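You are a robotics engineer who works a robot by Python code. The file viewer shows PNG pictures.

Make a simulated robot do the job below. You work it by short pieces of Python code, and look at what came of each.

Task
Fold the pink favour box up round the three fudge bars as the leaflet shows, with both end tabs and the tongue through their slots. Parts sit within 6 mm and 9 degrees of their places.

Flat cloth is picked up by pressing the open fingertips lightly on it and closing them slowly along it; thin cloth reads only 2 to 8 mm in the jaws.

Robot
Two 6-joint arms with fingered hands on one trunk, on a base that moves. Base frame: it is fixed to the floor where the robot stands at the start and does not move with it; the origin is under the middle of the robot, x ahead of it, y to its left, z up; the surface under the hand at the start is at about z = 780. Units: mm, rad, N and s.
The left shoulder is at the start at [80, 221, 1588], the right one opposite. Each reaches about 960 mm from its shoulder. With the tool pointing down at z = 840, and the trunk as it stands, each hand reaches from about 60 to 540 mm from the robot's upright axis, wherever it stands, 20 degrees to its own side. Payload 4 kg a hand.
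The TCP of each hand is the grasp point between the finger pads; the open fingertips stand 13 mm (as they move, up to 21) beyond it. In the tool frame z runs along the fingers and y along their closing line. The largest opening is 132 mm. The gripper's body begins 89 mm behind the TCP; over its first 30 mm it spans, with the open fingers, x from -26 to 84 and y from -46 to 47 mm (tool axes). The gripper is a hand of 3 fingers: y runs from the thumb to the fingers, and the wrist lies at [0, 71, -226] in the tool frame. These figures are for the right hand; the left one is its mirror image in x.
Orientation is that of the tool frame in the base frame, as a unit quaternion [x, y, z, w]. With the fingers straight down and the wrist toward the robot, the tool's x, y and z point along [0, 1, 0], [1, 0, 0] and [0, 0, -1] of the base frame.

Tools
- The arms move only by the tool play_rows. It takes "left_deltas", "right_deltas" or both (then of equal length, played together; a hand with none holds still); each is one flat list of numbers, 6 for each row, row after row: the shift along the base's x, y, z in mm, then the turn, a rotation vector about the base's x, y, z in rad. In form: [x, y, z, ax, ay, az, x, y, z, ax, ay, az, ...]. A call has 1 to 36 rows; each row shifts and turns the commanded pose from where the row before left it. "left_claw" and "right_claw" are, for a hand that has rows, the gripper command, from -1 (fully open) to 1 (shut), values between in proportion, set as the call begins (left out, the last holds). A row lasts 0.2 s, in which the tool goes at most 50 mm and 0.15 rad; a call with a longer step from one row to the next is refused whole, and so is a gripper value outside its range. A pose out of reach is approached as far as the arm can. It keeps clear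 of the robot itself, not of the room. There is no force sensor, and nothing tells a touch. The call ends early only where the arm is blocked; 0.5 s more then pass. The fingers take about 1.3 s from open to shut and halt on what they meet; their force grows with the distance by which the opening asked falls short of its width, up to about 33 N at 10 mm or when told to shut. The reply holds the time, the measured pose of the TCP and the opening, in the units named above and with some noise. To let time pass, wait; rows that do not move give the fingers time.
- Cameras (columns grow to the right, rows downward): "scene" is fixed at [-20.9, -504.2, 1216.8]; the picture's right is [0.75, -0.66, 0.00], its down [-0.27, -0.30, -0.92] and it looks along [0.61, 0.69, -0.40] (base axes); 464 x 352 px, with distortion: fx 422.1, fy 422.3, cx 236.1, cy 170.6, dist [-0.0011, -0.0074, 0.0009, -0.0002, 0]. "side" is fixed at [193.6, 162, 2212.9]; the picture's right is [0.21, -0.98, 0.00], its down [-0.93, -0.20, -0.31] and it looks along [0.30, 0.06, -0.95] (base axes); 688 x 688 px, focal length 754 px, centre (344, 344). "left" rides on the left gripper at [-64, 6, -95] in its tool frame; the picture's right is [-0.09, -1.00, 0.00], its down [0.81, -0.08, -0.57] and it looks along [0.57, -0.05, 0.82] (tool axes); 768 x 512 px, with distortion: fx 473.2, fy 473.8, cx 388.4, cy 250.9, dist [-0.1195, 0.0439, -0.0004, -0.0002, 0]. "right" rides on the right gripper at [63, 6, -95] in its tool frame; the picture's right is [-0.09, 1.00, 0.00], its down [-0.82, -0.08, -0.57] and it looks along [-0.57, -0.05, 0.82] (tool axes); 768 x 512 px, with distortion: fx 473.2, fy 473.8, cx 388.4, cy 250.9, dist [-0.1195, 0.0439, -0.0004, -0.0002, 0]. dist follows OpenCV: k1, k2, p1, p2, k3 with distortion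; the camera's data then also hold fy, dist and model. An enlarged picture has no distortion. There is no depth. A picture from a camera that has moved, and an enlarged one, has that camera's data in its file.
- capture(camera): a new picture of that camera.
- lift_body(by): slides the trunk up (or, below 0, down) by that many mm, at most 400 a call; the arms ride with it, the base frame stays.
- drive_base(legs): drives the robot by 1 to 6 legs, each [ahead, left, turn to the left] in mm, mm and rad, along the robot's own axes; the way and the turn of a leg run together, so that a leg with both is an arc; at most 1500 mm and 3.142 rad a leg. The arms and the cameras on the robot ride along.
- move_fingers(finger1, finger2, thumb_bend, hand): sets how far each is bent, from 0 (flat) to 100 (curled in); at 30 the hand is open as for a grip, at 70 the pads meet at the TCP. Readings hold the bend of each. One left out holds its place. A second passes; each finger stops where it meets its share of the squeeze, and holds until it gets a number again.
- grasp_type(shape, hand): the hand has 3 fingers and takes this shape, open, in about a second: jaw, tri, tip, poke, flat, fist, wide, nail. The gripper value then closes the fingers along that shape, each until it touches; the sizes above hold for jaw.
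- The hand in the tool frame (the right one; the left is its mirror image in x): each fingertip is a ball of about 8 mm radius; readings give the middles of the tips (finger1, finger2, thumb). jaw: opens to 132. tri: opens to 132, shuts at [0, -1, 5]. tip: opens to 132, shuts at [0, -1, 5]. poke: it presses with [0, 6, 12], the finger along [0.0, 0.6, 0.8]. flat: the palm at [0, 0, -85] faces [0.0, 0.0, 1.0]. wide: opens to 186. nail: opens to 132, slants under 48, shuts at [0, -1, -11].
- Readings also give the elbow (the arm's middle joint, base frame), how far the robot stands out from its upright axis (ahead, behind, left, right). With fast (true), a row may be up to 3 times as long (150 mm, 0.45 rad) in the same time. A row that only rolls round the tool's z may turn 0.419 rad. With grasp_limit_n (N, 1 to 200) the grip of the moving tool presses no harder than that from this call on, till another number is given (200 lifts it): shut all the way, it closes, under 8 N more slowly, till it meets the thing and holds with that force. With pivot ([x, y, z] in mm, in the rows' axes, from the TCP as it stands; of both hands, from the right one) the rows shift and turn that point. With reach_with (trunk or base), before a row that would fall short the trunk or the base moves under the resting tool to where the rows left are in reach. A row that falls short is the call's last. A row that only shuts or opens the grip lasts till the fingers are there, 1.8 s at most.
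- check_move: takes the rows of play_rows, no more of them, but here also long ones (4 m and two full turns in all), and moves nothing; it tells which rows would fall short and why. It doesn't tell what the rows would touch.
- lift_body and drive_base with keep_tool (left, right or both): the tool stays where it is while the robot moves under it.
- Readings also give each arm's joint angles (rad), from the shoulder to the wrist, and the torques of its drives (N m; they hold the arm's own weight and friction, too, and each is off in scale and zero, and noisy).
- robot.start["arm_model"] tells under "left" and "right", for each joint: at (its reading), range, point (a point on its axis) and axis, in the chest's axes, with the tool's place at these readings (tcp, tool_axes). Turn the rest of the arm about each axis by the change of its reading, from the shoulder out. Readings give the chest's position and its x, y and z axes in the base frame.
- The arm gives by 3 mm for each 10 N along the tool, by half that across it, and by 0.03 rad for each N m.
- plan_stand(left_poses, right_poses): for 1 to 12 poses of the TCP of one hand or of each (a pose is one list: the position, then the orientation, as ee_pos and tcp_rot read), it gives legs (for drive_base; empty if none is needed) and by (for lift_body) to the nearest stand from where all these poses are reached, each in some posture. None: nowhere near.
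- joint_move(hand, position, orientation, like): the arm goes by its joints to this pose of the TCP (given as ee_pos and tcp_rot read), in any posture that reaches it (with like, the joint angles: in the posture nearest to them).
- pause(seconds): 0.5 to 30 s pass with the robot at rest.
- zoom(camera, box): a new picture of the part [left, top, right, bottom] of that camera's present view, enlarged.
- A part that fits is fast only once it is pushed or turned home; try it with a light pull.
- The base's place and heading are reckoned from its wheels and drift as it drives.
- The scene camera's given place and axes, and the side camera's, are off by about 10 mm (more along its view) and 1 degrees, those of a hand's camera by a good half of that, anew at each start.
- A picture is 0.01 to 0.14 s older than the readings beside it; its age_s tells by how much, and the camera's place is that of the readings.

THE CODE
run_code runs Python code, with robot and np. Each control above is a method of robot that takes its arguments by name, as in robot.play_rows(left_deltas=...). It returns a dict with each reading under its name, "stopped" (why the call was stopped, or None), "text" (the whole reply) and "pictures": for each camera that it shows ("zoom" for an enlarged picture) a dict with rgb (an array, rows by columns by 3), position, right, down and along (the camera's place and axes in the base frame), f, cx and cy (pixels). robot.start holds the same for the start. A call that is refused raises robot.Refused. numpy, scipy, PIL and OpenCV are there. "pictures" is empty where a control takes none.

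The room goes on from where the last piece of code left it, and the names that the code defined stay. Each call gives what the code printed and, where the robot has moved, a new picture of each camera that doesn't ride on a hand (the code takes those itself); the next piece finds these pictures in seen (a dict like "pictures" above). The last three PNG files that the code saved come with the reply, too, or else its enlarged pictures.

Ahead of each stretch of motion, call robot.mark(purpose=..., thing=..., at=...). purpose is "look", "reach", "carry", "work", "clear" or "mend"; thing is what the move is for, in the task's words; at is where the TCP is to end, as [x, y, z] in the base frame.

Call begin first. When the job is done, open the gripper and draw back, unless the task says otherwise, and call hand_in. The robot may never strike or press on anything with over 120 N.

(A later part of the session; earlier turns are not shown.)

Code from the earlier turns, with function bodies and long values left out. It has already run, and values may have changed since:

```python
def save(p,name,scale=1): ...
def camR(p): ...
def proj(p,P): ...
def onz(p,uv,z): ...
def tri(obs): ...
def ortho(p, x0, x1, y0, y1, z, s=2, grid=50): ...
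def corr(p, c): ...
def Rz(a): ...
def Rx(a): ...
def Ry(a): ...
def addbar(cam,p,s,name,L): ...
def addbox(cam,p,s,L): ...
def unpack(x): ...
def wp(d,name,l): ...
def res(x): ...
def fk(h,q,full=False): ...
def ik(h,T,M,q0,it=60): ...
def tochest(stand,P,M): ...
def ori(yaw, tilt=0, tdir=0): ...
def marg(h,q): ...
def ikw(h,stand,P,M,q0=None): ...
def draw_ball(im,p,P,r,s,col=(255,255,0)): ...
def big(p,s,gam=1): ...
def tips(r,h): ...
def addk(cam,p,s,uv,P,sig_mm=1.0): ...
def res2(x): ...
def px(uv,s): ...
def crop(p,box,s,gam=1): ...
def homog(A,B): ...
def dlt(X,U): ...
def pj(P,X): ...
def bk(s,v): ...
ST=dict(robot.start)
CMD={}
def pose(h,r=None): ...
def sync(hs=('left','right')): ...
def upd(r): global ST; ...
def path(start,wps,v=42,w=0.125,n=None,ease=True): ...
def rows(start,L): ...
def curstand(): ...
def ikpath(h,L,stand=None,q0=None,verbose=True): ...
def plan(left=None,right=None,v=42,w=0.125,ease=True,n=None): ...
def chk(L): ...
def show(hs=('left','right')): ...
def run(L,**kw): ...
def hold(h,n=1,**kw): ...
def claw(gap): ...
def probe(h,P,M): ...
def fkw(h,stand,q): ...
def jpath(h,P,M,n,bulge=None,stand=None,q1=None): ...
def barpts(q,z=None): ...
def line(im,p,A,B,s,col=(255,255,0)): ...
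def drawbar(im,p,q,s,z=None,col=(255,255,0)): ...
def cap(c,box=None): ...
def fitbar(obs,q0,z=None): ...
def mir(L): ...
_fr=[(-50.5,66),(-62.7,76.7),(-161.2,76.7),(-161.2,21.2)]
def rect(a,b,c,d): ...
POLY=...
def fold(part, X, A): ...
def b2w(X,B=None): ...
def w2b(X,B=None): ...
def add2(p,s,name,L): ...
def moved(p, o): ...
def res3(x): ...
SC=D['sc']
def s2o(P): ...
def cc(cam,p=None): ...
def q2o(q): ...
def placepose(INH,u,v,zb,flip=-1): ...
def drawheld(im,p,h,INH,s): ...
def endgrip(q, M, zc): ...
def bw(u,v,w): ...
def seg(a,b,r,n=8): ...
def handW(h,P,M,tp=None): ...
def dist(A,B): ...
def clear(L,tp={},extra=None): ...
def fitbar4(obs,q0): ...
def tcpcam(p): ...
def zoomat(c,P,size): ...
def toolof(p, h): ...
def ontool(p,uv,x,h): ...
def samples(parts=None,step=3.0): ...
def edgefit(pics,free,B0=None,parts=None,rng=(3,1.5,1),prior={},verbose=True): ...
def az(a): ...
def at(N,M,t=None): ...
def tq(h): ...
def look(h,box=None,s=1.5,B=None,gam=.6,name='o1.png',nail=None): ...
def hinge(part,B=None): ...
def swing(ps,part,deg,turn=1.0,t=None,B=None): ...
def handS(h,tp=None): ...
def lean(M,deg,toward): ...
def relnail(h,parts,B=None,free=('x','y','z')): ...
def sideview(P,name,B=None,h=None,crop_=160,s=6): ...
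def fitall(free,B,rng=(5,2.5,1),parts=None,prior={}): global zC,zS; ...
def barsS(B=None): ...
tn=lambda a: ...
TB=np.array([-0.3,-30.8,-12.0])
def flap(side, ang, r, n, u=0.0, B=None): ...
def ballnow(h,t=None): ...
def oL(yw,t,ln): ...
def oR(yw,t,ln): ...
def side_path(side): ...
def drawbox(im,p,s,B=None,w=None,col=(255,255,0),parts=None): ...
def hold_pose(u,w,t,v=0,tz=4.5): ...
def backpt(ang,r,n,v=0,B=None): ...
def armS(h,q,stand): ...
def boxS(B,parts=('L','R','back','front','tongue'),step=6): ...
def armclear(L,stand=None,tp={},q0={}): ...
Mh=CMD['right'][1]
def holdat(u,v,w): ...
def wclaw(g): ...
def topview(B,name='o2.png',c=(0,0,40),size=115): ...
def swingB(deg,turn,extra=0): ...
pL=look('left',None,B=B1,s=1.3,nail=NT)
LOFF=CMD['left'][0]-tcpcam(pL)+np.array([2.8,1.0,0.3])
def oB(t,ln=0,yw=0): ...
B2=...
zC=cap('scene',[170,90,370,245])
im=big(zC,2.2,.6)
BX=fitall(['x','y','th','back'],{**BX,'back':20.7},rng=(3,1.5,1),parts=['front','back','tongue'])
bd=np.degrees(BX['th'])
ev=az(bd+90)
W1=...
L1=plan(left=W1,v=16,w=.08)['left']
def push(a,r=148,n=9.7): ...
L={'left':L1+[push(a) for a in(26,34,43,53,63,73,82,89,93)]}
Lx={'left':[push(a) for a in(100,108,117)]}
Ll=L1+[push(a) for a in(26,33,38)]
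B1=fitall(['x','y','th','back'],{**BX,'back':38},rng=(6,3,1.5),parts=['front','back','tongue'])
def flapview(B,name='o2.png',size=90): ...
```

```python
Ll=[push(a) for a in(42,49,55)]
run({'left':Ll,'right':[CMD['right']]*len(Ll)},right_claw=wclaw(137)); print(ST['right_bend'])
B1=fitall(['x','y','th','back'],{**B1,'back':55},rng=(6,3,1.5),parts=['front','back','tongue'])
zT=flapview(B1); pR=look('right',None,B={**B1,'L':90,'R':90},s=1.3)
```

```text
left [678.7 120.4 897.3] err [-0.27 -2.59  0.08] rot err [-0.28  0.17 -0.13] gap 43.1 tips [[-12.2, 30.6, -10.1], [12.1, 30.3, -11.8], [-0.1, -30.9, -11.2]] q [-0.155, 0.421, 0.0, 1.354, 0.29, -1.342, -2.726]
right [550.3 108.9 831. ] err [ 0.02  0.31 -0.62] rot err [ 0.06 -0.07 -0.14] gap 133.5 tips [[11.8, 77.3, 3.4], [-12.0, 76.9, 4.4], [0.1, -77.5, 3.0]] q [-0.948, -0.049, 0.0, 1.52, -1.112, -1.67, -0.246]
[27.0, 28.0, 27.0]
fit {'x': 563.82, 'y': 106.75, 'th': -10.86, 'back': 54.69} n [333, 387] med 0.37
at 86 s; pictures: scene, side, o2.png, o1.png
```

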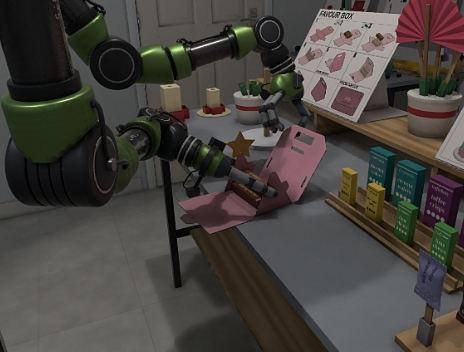

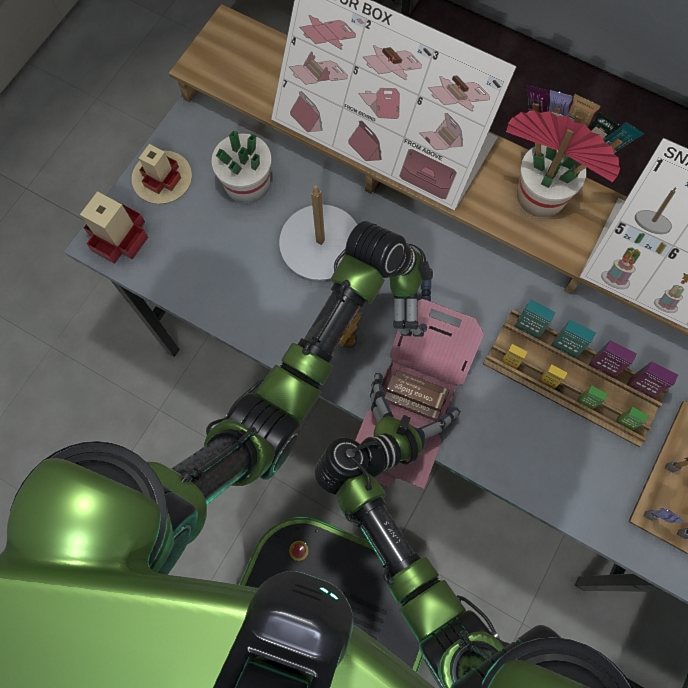

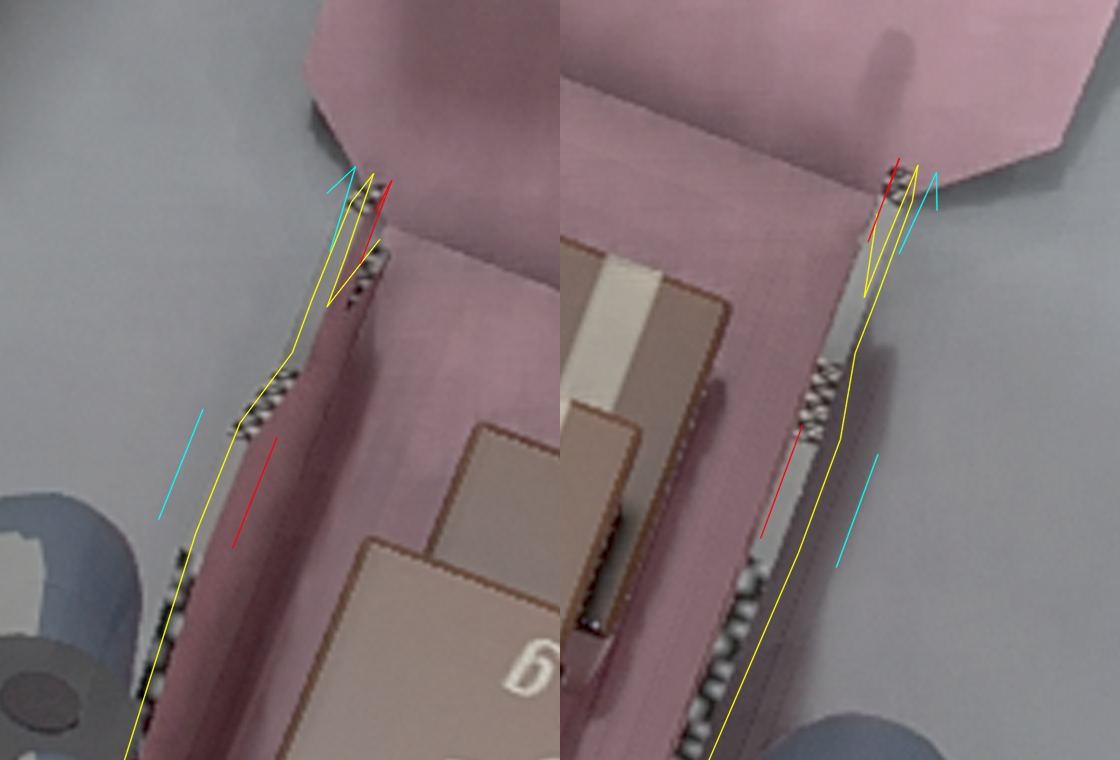

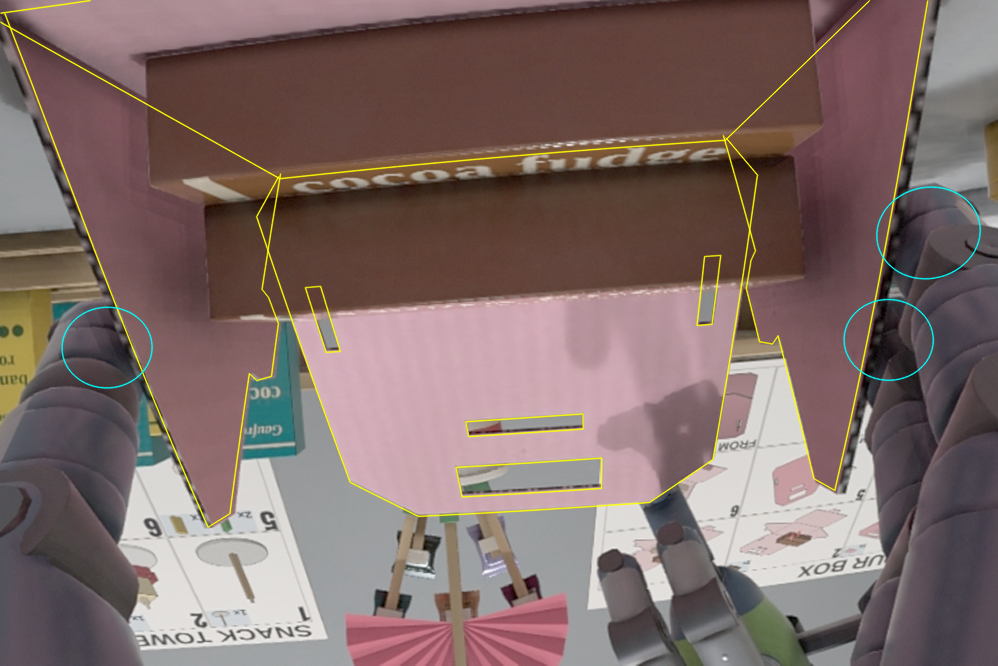

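```python
BX={**B1,'L':90,'R':91}; bd=np.degrees(BX['th']); ev=az(bd+90); eu_=az(bd)
Ll=[push(a) for a in(60,69,79,89,96,100)]
run({'left':Ll,'right':[(CMD['right'][0]-0.6*ev,Mh)]*len(Ll)})
zS=cap('side',[335,285,545,495]); zC=cap('scene',[170,100,350,237])
B1=edgefit([zS,zC],['x','y','th','back'],{**BX,'back':100},rng=(6,3,1.5),parts=['front','back','tongue'])
zT=flapview(B1,'o3.png')
za=cap('right',[130,180,330,340]); zb=cap('right',[490,160,690,320])
save(np.hstack([big(za,1,.6)[:,100:668],big(zb,1,.6)[:,100:668]]),'o1.png')
im=big(zC,2.2,.6); drawbox(im,cc(zC),2.2,B1); save(im,'o2.png')
```

```text
left [570.5 142.8 927.4] err [-1.19  0.21 -1.12] rot err [ 0.03  0.41 -0.03] gap 43.9 tips [[-12.2, 30.6, -10.1], [12.1, 30.3, -11.8], [-0.3, -30.7, -12.5]] q [-0.182, 0.126, 0.0, 1.845, 0.302, -1.489, -2.63]
right [550.3 107.5 830.8] err [ 0.13 -0.5  -0.82] rot err [ 0.06 -0.07 -0.14] gap 133.5 tips [[11.8, 77.3, 3.4], [-12.0, 76.9, 4.4], [0.1, -77.5, 3.0]] q [-0.944, -0.051, 0.0, 1.52, -1.112, -1.667, -0.246]
fit {'x': 563.34, 'y': 107.04, 'th': -10.65, 'back': 100.88} n [224, 341] med 0.2
at 88 s; pictures: scene, side, o3.png, o1.png, o2.png
```

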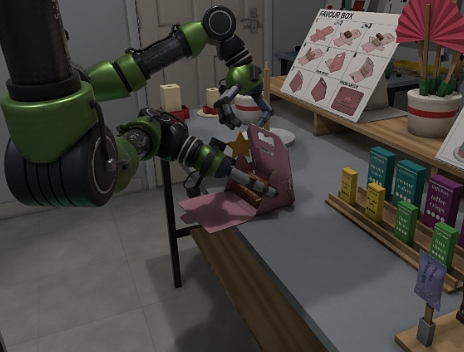

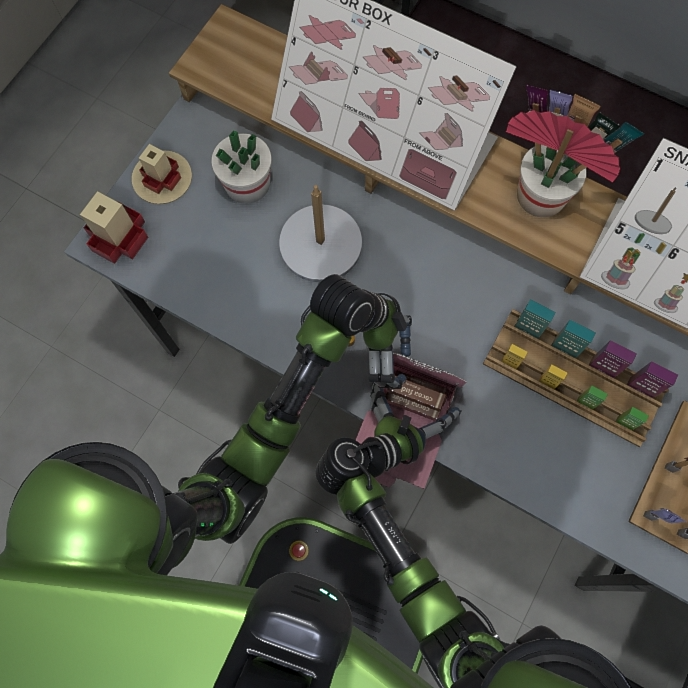

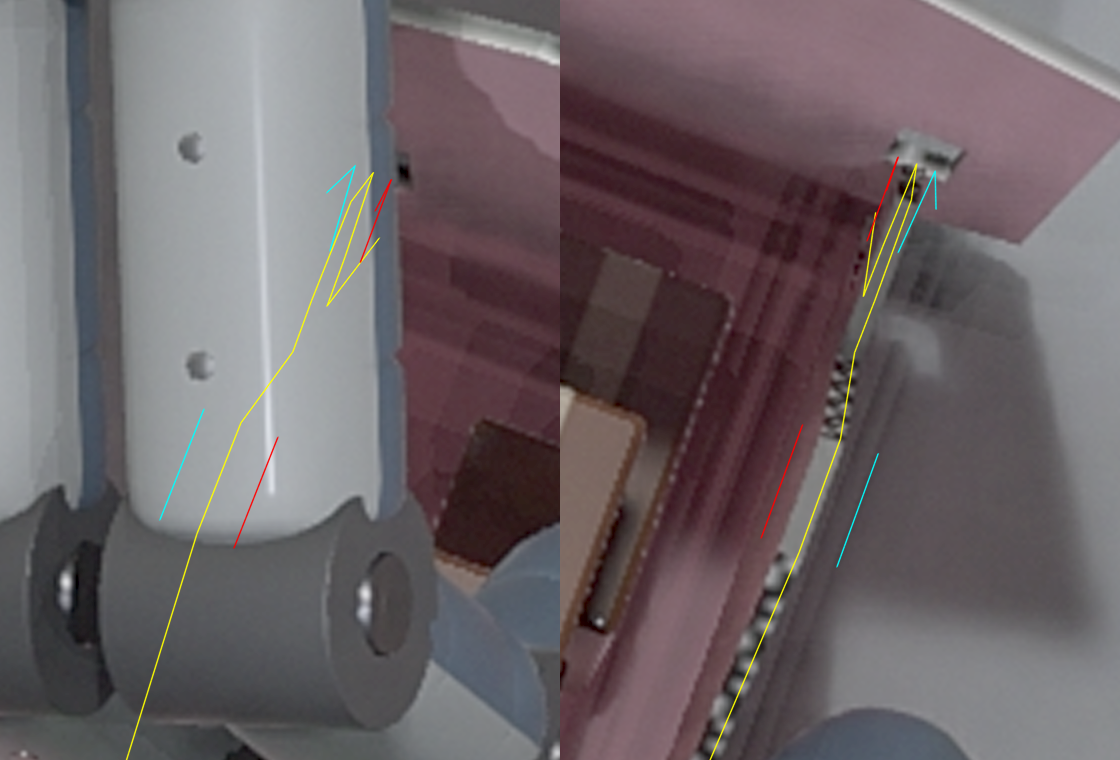

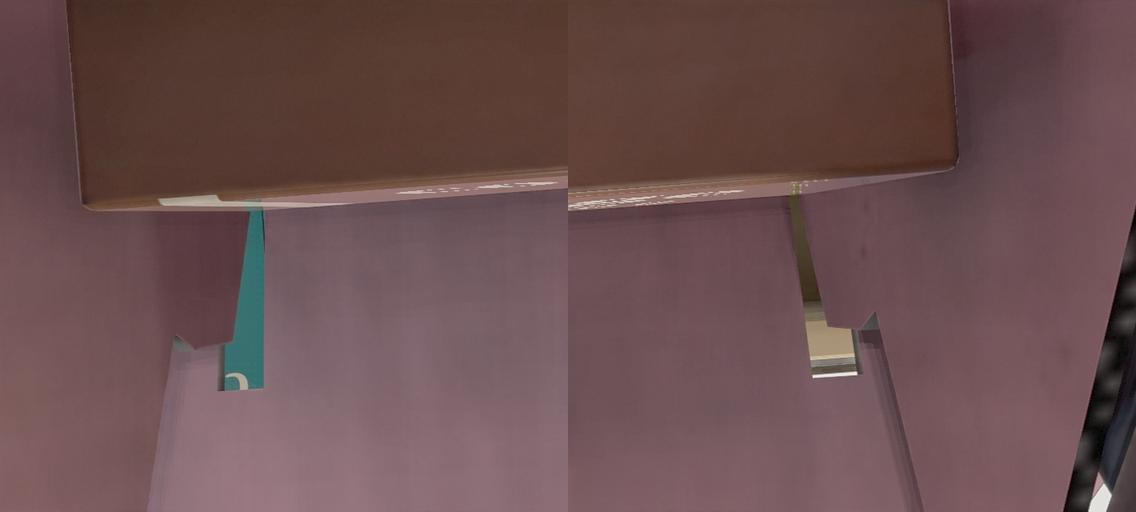

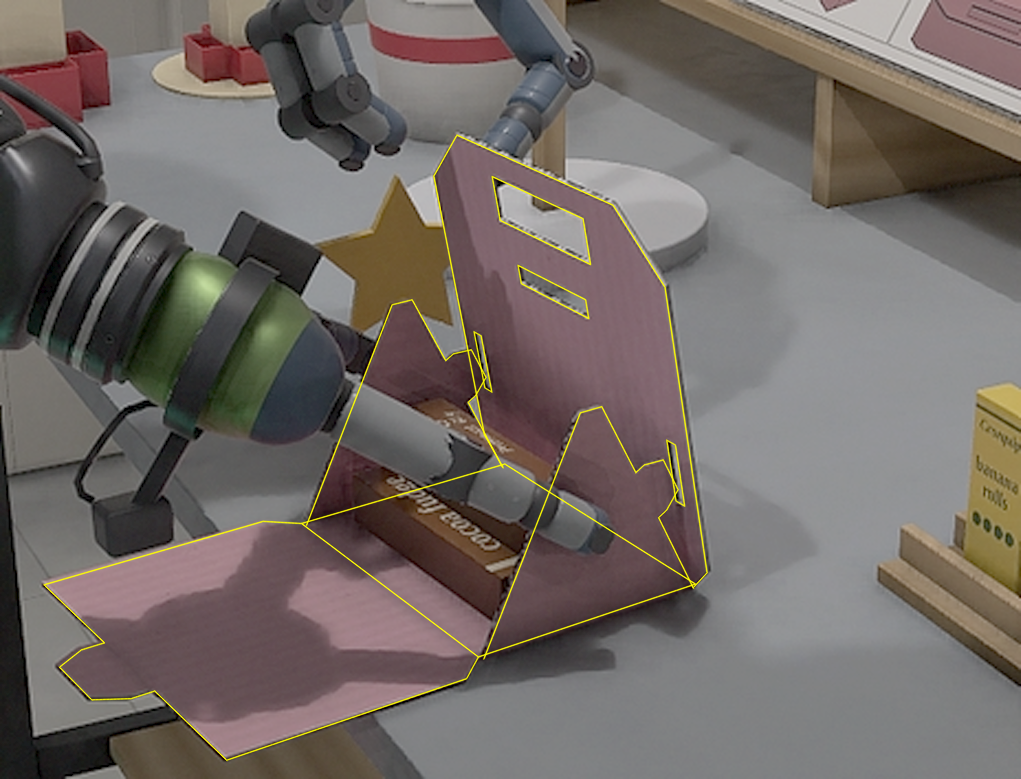

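```python
def boxfit(B,free=('x','y','th','back'),parts=('front','back','tongue'),rng=(5,2.5,1.2),prior={}):
    global zS,zC
    zS=cap('side',[335,320,515,500]); zC=cap('scene',[170,110,340,240])
    return edgefit([zS,zC],list(free),B,rng=rng,parts=list(parts),prior=prior)
def slotview(name='o1.png'):
    za=cap('right',[110,180,310,340]); zb=cap('right',[510,160,710,320])
    save(np.hstack([big(za,1,.6)[:,100:668],big(zb,1,.6)[:,100:668]]),name)
run({'left':[push(a) for a in(102,105,108,110)]}); print(tq('left'))
B1=boxfit({**B1,'back':110})
slotview(); im=big(zC,2.2,.6); drawbox(im,cc(zC),2.2,B1,parts=['front','tongue','base']); save(im,'o2.png')
pL=look('left',None,B=B1,s=1.3,name='o3.png')
```

```text
left [545.  145.  922.2] err [-1.79 -2.36 -1.28] rot err [-0.    0.41 -0.11] gap 44.5 tips [[-12.2, 30.6, -10.1], [12.1, 30.3, -11.8], [-0.3, -30.7, -12.5]] q [-0.194, 0.059, 0.0, 1.908, 0.295, -1.482, -2.62]
[ 0.39 10.06  7.83  0.52  0.16  0.06]
fit {'x': 563.28, 'y': 107.05, 'th': -10.61, 'back': 110.8} n [224, 294] med 0.19
at 89 s; pictures: scene, side, o1.png, o2.png, o3.png
```

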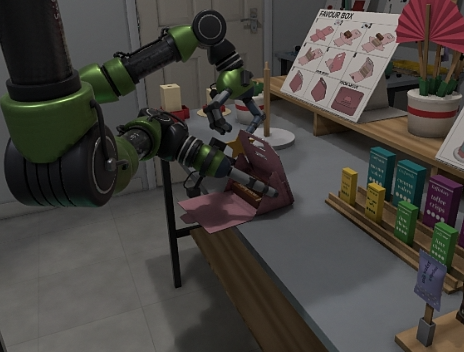

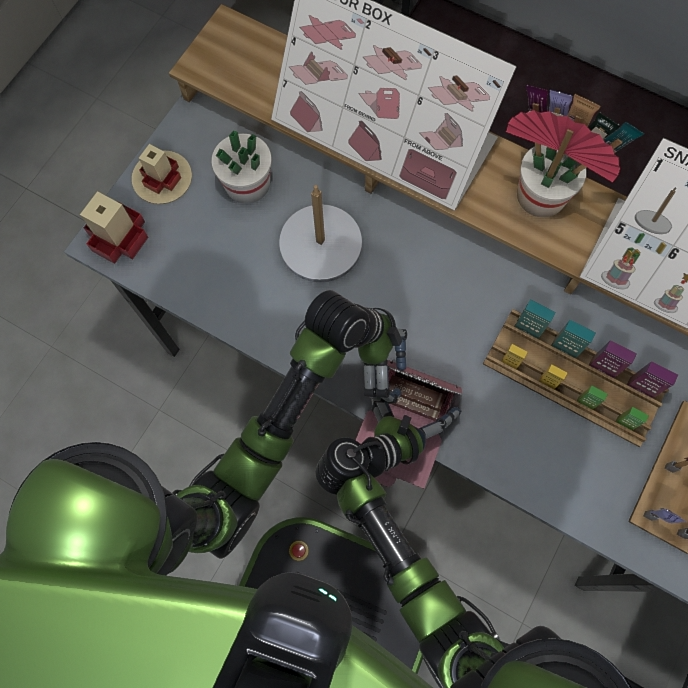

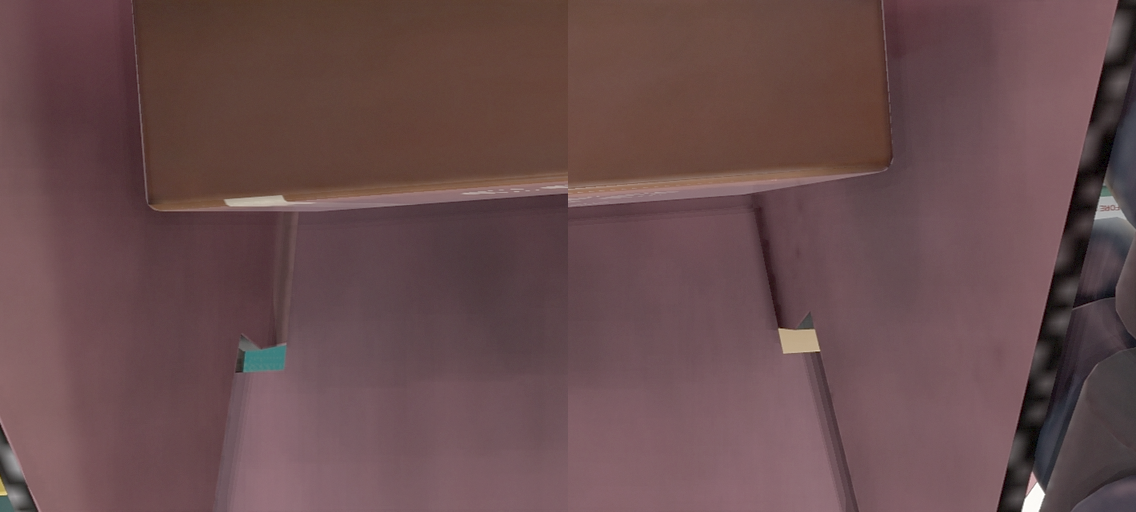

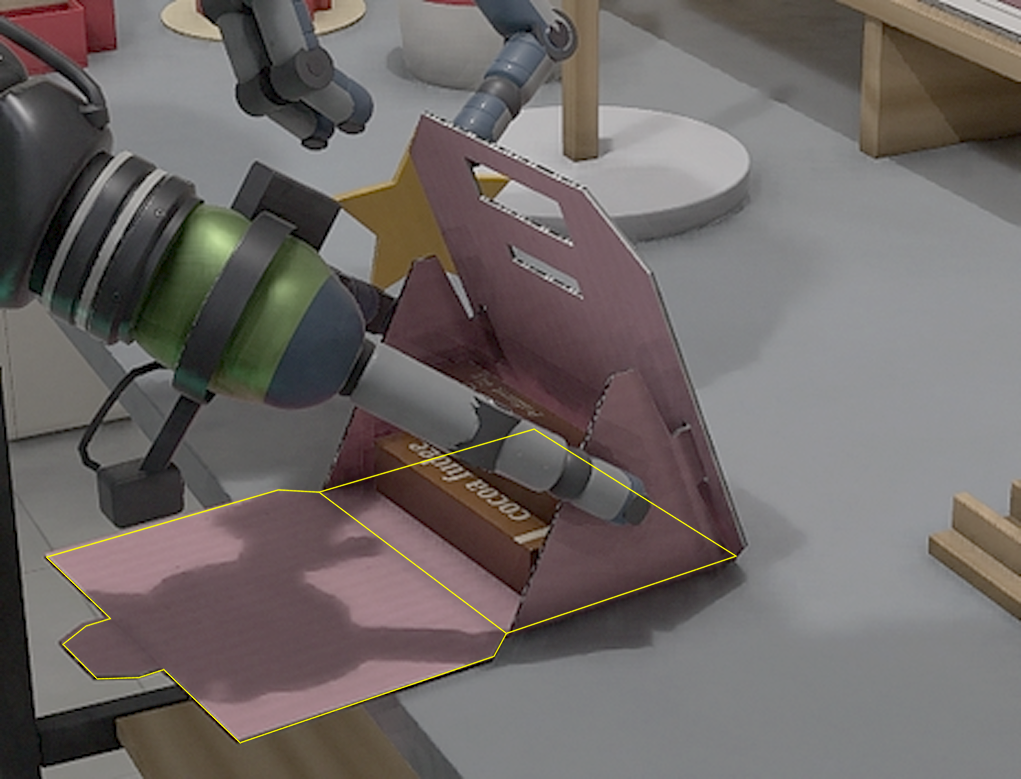

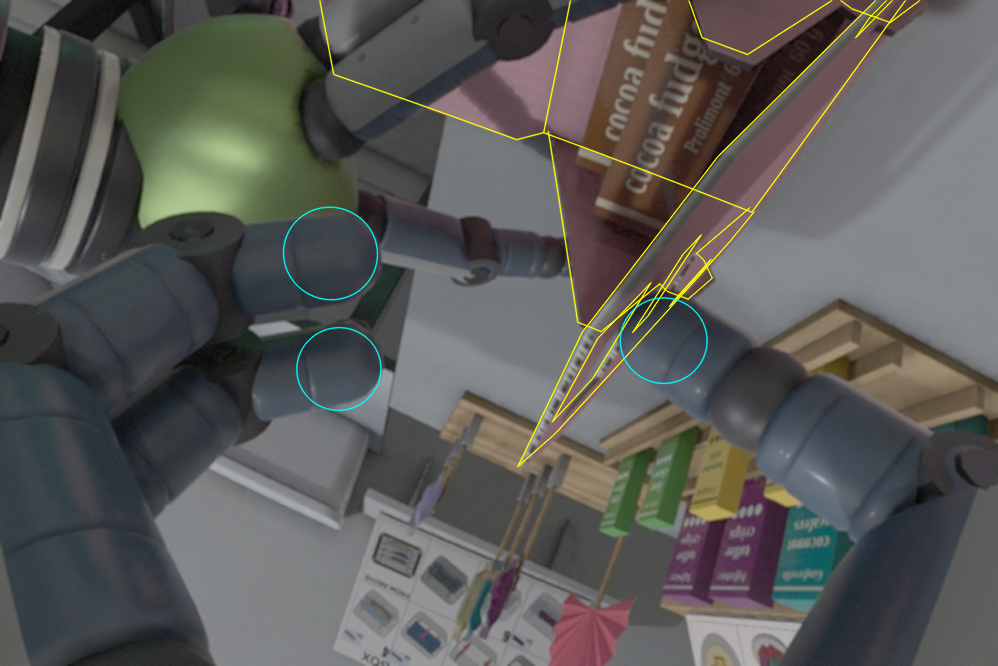

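```python
import inspect
slotview('o1.png')
p=cap('right'); save(big(p,1.3,.6),'o2.png')
z=cap('scene',[170,110,340,240]); save(big(z,1.6,.7),'o3.png')
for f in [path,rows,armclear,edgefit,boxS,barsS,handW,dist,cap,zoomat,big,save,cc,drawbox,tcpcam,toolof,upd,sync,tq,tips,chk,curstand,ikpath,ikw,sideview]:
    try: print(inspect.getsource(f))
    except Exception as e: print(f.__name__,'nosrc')
```

```text
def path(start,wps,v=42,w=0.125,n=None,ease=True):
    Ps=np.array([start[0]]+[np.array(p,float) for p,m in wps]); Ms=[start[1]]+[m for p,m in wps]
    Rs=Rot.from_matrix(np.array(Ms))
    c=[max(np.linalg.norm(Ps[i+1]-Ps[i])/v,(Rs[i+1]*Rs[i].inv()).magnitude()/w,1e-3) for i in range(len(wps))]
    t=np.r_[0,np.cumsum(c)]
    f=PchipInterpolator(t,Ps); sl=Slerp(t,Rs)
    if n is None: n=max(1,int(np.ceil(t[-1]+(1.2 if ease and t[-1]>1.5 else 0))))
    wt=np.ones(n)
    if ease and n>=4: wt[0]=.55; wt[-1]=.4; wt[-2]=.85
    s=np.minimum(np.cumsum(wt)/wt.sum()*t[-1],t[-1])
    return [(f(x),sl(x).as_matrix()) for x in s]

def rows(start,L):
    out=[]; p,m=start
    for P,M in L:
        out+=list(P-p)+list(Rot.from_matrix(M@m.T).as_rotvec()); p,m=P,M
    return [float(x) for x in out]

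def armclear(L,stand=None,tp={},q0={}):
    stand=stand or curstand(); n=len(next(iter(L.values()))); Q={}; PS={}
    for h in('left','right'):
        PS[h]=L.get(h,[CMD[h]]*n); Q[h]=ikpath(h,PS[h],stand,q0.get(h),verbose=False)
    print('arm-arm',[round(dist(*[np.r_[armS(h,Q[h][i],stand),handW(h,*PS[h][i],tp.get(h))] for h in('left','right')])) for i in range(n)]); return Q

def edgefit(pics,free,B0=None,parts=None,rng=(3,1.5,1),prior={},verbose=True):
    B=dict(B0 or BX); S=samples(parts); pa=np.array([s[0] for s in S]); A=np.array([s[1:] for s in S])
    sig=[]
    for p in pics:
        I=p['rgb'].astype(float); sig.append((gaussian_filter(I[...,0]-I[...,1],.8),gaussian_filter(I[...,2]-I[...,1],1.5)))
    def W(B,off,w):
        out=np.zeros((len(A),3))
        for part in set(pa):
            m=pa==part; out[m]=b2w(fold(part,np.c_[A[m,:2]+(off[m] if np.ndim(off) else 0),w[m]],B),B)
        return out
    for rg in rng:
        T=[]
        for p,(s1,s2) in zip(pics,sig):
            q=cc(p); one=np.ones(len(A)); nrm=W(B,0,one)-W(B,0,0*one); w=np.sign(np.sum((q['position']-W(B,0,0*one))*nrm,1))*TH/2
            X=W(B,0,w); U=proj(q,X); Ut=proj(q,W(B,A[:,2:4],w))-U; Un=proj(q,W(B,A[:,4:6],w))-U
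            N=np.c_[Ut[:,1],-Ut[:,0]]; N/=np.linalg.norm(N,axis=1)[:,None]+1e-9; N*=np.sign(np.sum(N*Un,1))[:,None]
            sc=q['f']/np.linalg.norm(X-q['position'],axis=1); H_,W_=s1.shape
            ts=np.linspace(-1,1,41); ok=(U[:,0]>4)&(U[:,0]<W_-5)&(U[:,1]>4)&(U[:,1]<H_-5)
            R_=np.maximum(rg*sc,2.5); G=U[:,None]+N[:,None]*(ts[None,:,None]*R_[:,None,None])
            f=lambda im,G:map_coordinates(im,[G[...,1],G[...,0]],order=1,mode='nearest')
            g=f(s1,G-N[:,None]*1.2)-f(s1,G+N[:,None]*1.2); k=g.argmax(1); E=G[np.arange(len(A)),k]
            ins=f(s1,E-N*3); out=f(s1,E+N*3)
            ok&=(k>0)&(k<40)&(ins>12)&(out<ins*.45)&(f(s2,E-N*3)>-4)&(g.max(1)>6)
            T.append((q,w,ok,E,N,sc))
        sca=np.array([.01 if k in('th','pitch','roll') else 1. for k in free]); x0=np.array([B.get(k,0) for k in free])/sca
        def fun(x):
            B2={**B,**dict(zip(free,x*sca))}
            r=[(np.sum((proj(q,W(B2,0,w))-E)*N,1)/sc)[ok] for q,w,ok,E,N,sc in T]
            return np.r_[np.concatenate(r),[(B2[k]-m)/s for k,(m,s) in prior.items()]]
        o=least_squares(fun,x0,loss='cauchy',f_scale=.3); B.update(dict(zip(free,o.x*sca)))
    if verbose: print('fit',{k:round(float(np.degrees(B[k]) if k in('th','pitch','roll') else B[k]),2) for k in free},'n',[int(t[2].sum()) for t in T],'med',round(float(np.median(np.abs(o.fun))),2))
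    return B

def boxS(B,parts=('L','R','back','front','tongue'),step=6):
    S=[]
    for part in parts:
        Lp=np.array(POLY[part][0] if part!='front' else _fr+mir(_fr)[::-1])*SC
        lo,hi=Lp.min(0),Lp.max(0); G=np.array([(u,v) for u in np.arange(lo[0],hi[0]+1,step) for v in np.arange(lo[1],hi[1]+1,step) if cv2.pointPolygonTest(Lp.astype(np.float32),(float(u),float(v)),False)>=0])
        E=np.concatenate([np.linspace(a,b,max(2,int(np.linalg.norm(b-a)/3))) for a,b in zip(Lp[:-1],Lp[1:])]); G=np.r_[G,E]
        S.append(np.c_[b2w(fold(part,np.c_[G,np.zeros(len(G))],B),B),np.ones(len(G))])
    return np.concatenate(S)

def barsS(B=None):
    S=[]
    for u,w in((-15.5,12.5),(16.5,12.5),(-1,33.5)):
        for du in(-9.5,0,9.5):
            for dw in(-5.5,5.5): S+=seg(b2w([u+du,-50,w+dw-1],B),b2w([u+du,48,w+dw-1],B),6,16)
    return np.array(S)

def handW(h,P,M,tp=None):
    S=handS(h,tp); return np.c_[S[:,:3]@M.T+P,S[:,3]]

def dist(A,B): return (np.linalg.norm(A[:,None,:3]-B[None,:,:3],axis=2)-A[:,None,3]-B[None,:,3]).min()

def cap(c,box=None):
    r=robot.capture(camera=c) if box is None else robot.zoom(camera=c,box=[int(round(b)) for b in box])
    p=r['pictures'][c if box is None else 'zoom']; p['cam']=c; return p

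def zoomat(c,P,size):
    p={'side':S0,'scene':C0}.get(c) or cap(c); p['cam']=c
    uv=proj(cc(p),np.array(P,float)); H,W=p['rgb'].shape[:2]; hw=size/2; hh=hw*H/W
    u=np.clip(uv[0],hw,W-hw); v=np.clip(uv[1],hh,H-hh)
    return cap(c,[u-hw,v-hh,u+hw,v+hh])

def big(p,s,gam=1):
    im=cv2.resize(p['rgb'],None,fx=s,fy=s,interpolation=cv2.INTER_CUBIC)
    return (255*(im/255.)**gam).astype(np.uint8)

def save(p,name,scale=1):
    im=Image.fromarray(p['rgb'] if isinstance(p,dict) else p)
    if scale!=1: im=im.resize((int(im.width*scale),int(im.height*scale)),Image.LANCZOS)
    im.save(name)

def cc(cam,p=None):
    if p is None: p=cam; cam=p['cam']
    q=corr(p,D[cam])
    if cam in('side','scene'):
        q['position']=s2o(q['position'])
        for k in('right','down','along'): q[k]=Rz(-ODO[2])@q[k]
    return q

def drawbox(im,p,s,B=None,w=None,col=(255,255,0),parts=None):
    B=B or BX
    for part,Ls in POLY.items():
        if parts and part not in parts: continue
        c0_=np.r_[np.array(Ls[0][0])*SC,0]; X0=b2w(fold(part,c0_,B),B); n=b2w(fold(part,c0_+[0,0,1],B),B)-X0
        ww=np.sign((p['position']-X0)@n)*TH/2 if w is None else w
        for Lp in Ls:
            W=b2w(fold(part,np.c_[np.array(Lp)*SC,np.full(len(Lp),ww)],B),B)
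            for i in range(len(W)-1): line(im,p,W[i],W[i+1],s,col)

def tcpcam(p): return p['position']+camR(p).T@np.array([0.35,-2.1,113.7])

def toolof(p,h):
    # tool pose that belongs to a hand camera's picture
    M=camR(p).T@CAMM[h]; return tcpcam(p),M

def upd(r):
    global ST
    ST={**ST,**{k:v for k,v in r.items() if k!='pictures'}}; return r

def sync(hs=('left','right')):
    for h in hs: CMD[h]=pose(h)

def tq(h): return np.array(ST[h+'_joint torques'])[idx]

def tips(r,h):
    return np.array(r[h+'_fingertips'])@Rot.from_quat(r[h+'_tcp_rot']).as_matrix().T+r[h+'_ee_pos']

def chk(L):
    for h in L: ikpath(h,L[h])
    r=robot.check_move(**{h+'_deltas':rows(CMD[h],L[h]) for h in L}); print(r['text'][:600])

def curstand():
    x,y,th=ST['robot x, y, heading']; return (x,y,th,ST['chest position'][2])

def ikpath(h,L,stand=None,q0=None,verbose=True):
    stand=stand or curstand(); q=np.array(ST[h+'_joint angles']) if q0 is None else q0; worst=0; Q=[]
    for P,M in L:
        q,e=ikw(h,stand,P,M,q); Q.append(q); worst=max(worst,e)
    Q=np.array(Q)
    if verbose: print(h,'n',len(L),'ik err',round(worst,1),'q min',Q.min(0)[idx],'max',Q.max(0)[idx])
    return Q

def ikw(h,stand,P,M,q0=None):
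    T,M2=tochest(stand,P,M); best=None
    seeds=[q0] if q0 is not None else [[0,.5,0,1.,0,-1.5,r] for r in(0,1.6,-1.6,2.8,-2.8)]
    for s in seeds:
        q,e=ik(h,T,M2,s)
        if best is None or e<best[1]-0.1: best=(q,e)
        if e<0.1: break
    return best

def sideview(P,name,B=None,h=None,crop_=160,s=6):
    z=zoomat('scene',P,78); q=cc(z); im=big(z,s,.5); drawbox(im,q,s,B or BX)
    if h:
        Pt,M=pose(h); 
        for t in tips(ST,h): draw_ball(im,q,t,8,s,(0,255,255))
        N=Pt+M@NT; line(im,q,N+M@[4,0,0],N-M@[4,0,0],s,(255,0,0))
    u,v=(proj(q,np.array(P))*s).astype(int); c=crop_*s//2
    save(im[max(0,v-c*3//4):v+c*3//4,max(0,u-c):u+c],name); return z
at 89 s; pictures: o1.png, o2.png, o3.png
```

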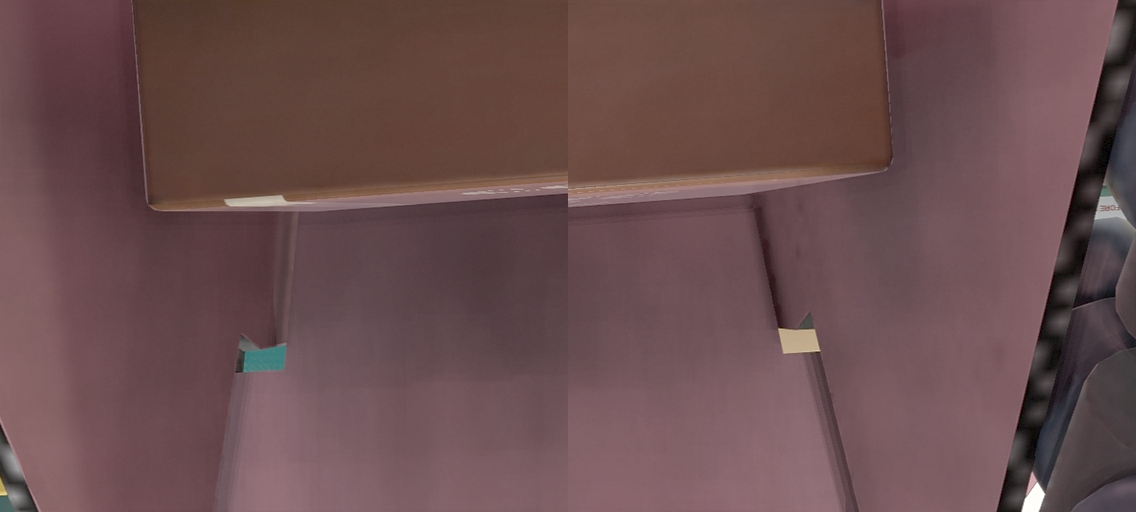

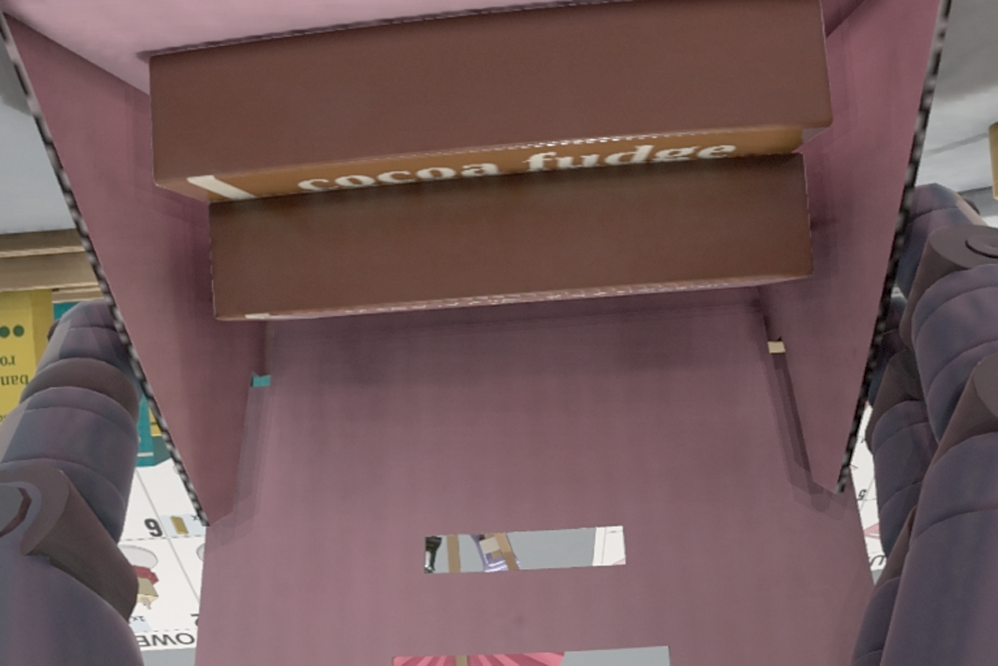

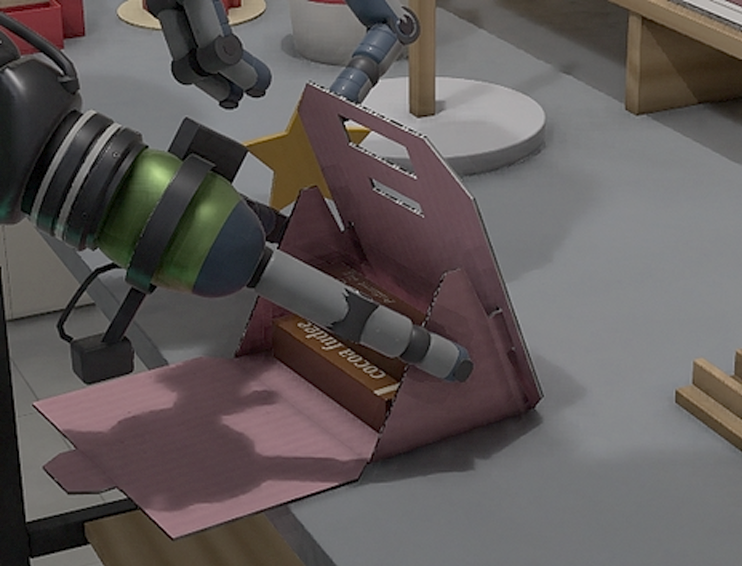

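```python
L={'left':[push(a) for a in (112,114,116)]}
clear(L); ikpath('left',L['left'])
print(POLY['R']); print(POLY['back'])
robot.mark(purpose='work',thing='back panel of the favour box, end tabs through their slots',at=[float(x) for x in L['left'][-1][0]])
run(L)
B1=boxfit({**B1,'back':116.})
slotview('o1.png')
z=cap('scene',[205,125,315,215]); im=big(z,2,.6); save(im,'o2.png')
topview(B1,'o3.png')
```

```text
left clear {'star': 96, 'pole': 234, 'yellow': 201, 'teal': 228, 'rack': 205, 'lantern': 492, 'pot': 416, 'other': 27}
left n 3 ik err 0.0 q min [-0.19  0.01  1.93  0.29 -1.48 -2.63] max [-0.19  0.04  1.95  0.3  -1.47 -2.62]
[[(48.8, -66), (31.4, -101.4), (35.2, -103.5), (40.5, -110.6), (33.3, -124.9), (24.4, -125.2), (20.5, -123.1), (4.8, -153.8), (-4.8, -153.8), (-48.8, -66)]]
[[(50.5, 66), (62.6, 76.8), (187, 76.8), (212.2, 51.6), (212.2, -51.6), (187, -76.8), (62.6, -76.8), (50.5, -66)], [(181, -30.2), (200.2, -30.2), (200.2, 30.2), (181, 30.2), (181, -30.2)], [(155.2, -22.7), (163.4, -22.7), (163.4, 22.7), (155.2, 22.7), (155.2, -22.7)], [(89.5, 63.1), (116.9, 63.1), (116.9, 68.4), (89.5, 68.4), (89.5, 63.1)], [(89.5, -63.1), (116.9, -63.1), (116.9, -68.4), (89.5, -68.4), (89.5, -63.1)]]
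left [533.5 147.4 918.1] err [ 1.11 -2.72 -0.26] rot err [-0.05  0.34  0.  ] gap 43.6 tips [[-12.2, 30.6, -10.1], [12.1, 30.3, -11.8], [-0.3, -30.7, -12.5]] q [-0.204, 0.021, 0.0, 1.939, 0.291, -1.475, -2.613]
fit {'x': 563.26, 'y': 106.93, 'th': -10.65, 'back': 116.36} n [290, 247] med 0.19
at 90 s; pictures: scene, side, o1.png, o2.png, o3.png
```

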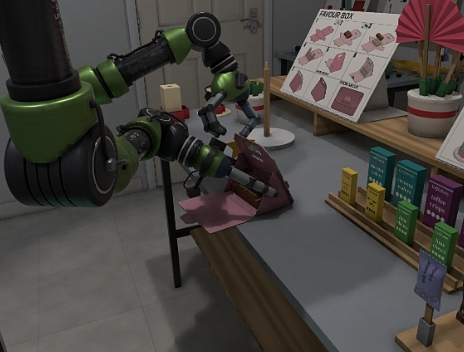

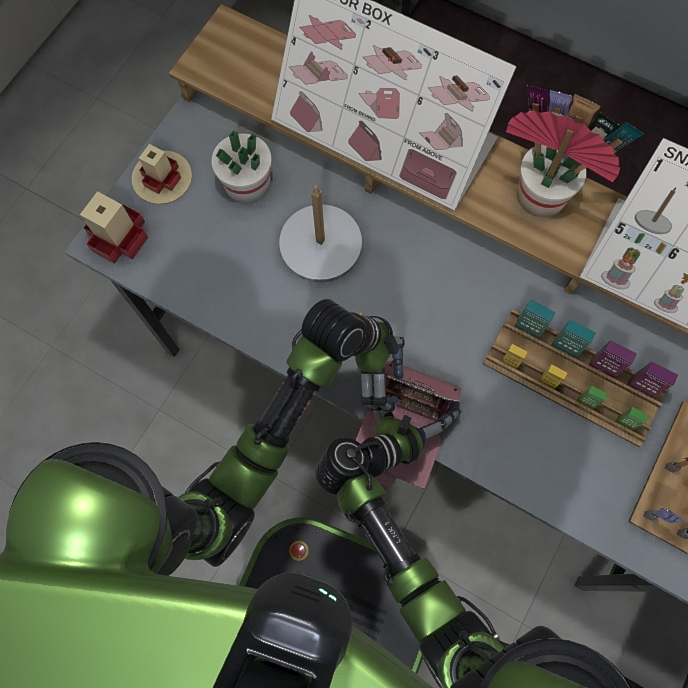

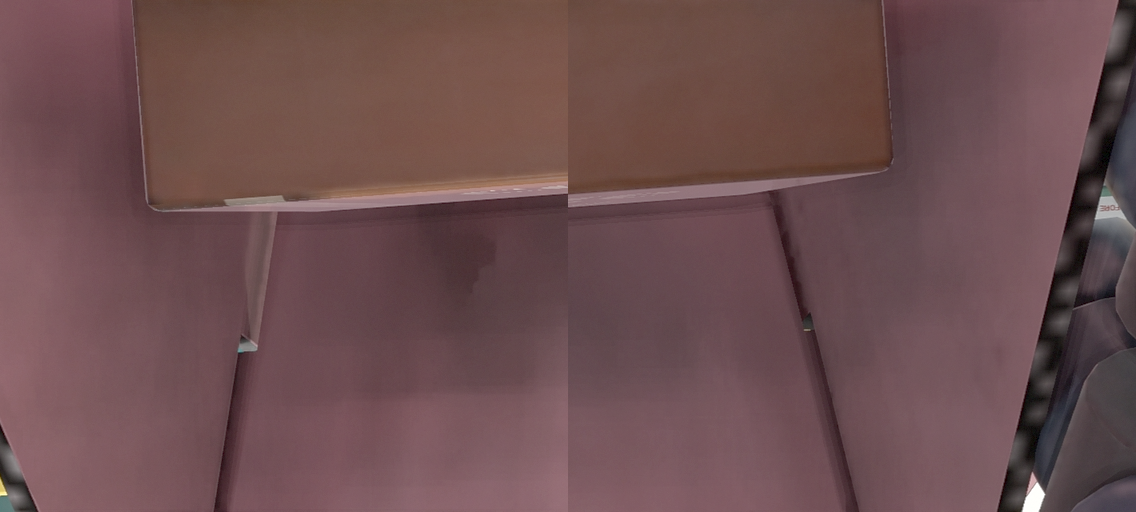

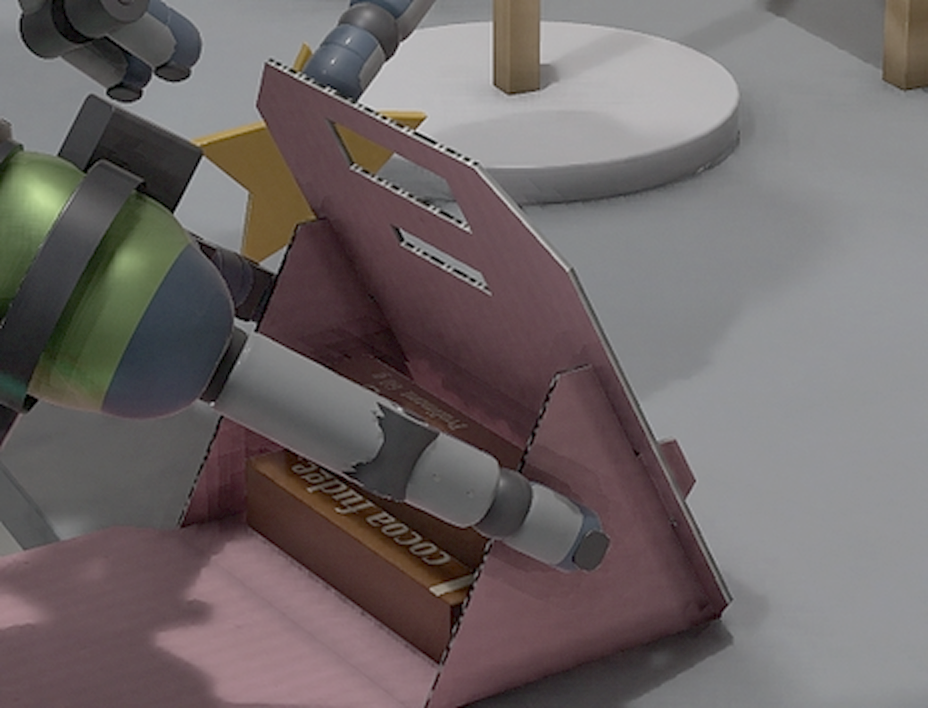

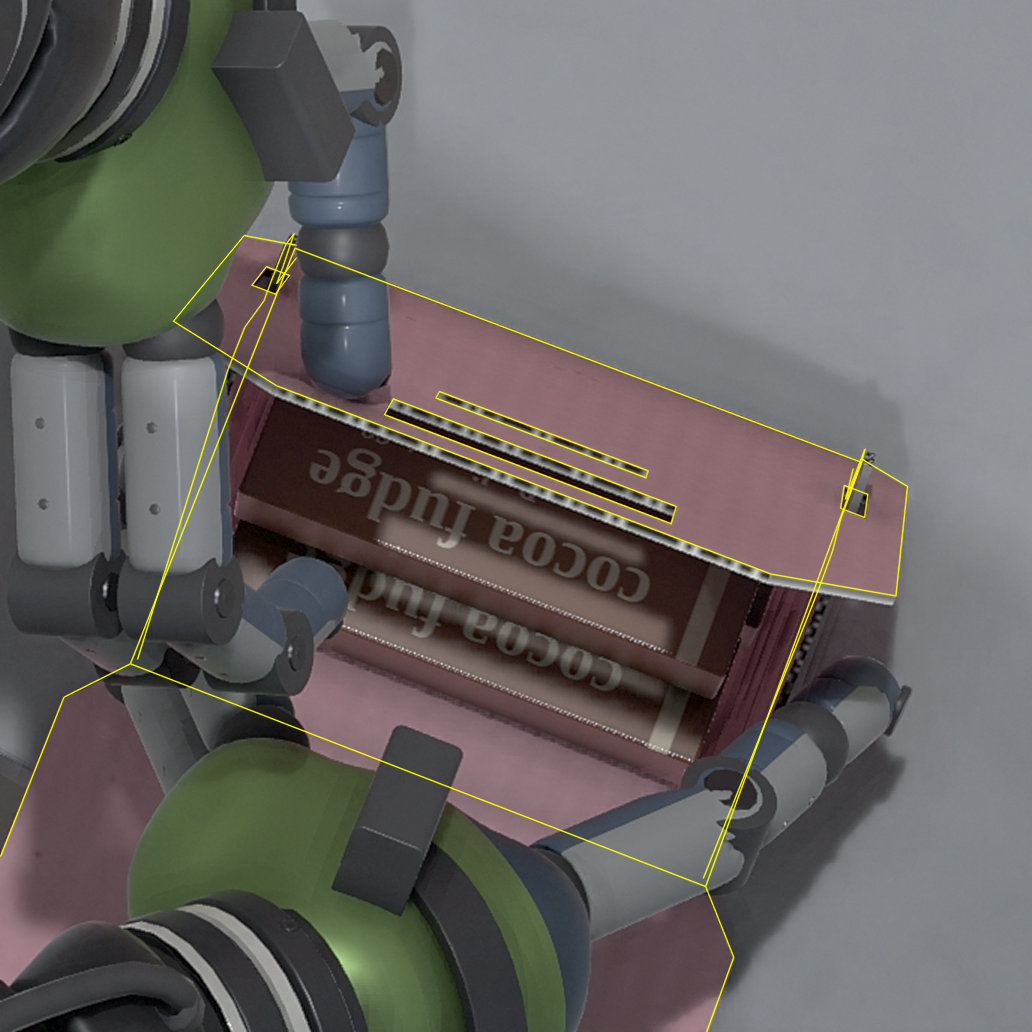

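```python
BX={**B1}; bd=np.degrees(BX['th']); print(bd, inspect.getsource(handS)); print(POLY['tongue'],POLY['front'],_fr)
print({k:ST[k] for k in ST if 'out' in k or 'elbow' in k or 'fingertips' in k or 'bend' in k})
def oP(yo,t,roll=0): return ori(bd+yo,t,bd+yo)@Rz(np.radians(roll))
PB=np.array([0,1.2,5.6])
for yo in (0,20,40):
    for t in (38,48):
        M=oP(yo,t)
        wps=[(bw(-120,0,70),Mh),at(bw(-205,-8,-9),M,PB),at(bw(-176,0,-9),M,PB),at(bw(-150,0,20),M,PB),at(bw(-70,0,100),M,PB),at(bw(-15,0,95),M,PB)]
        L=path(CMD['right'],wps); print(yo,t,end=' '); ikpath('right',L)
# table edge in the box frame
z=cap('side'); q=cc(z); im=big(z,2,.7); drawbox(im,q,2,BX); save(im[600:1100,500:1200],'o1.png')
```

```text
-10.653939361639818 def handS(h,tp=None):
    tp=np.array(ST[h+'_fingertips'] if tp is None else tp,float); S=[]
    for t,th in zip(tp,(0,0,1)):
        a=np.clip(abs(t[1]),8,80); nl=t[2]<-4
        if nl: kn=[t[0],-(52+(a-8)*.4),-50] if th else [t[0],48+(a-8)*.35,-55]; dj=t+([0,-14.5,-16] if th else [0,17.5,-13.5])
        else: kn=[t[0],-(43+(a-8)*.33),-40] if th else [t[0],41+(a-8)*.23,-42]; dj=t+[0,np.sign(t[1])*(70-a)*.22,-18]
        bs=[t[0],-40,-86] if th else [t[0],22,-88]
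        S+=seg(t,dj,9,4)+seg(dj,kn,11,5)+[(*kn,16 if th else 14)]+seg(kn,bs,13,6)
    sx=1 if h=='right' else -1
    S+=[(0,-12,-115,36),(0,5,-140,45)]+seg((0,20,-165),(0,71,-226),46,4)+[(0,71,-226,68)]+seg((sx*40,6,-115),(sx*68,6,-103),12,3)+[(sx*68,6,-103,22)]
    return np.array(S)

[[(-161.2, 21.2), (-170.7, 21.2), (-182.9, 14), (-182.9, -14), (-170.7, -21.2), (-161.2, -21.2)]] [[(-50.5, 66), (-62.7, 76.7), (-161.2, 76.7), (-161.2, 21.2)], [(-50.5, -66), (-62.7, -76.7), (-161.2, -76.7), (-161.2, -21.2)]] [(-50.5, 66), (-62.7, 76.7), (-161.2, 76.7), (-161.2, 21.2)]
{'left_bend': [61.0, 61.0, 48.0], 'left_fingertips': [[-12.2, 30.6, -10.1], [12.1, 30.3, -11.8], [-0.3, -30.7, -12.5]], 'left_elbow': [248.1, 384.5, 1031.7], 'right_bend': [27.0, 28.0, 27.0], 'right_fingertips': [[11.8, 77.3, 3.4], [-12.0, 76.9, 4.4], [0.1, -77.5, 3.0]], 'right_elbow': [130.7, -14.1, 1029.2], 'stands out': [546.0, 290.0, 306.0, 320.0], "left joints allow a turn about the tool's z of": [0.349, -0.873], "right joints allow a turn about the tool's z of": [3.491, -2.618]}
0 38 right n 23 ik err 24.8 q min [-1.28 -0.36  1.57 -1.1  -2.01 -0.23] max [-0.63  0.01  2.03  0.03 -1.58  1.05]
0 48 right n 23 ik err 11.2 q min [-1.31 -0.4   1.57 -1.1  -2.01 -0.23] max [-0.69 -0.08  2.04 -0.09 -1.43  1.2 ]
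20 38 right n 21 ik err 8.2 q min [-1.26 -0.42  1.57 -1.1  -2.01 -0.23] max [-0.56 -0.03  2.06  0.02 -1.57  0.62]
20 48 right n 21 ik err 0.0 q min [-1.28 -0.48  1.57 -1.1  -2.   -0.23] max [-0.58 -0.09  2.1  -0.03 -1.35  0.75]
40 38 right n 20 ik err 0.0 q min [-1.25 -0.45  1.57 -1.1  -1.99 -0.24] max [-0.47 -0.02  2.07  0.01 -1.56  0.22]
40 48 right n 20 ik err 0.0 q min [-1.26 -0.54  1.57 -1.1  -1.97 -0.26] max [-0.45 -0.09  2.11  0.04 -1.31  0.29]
at 90 s; pictures: o1.png
```

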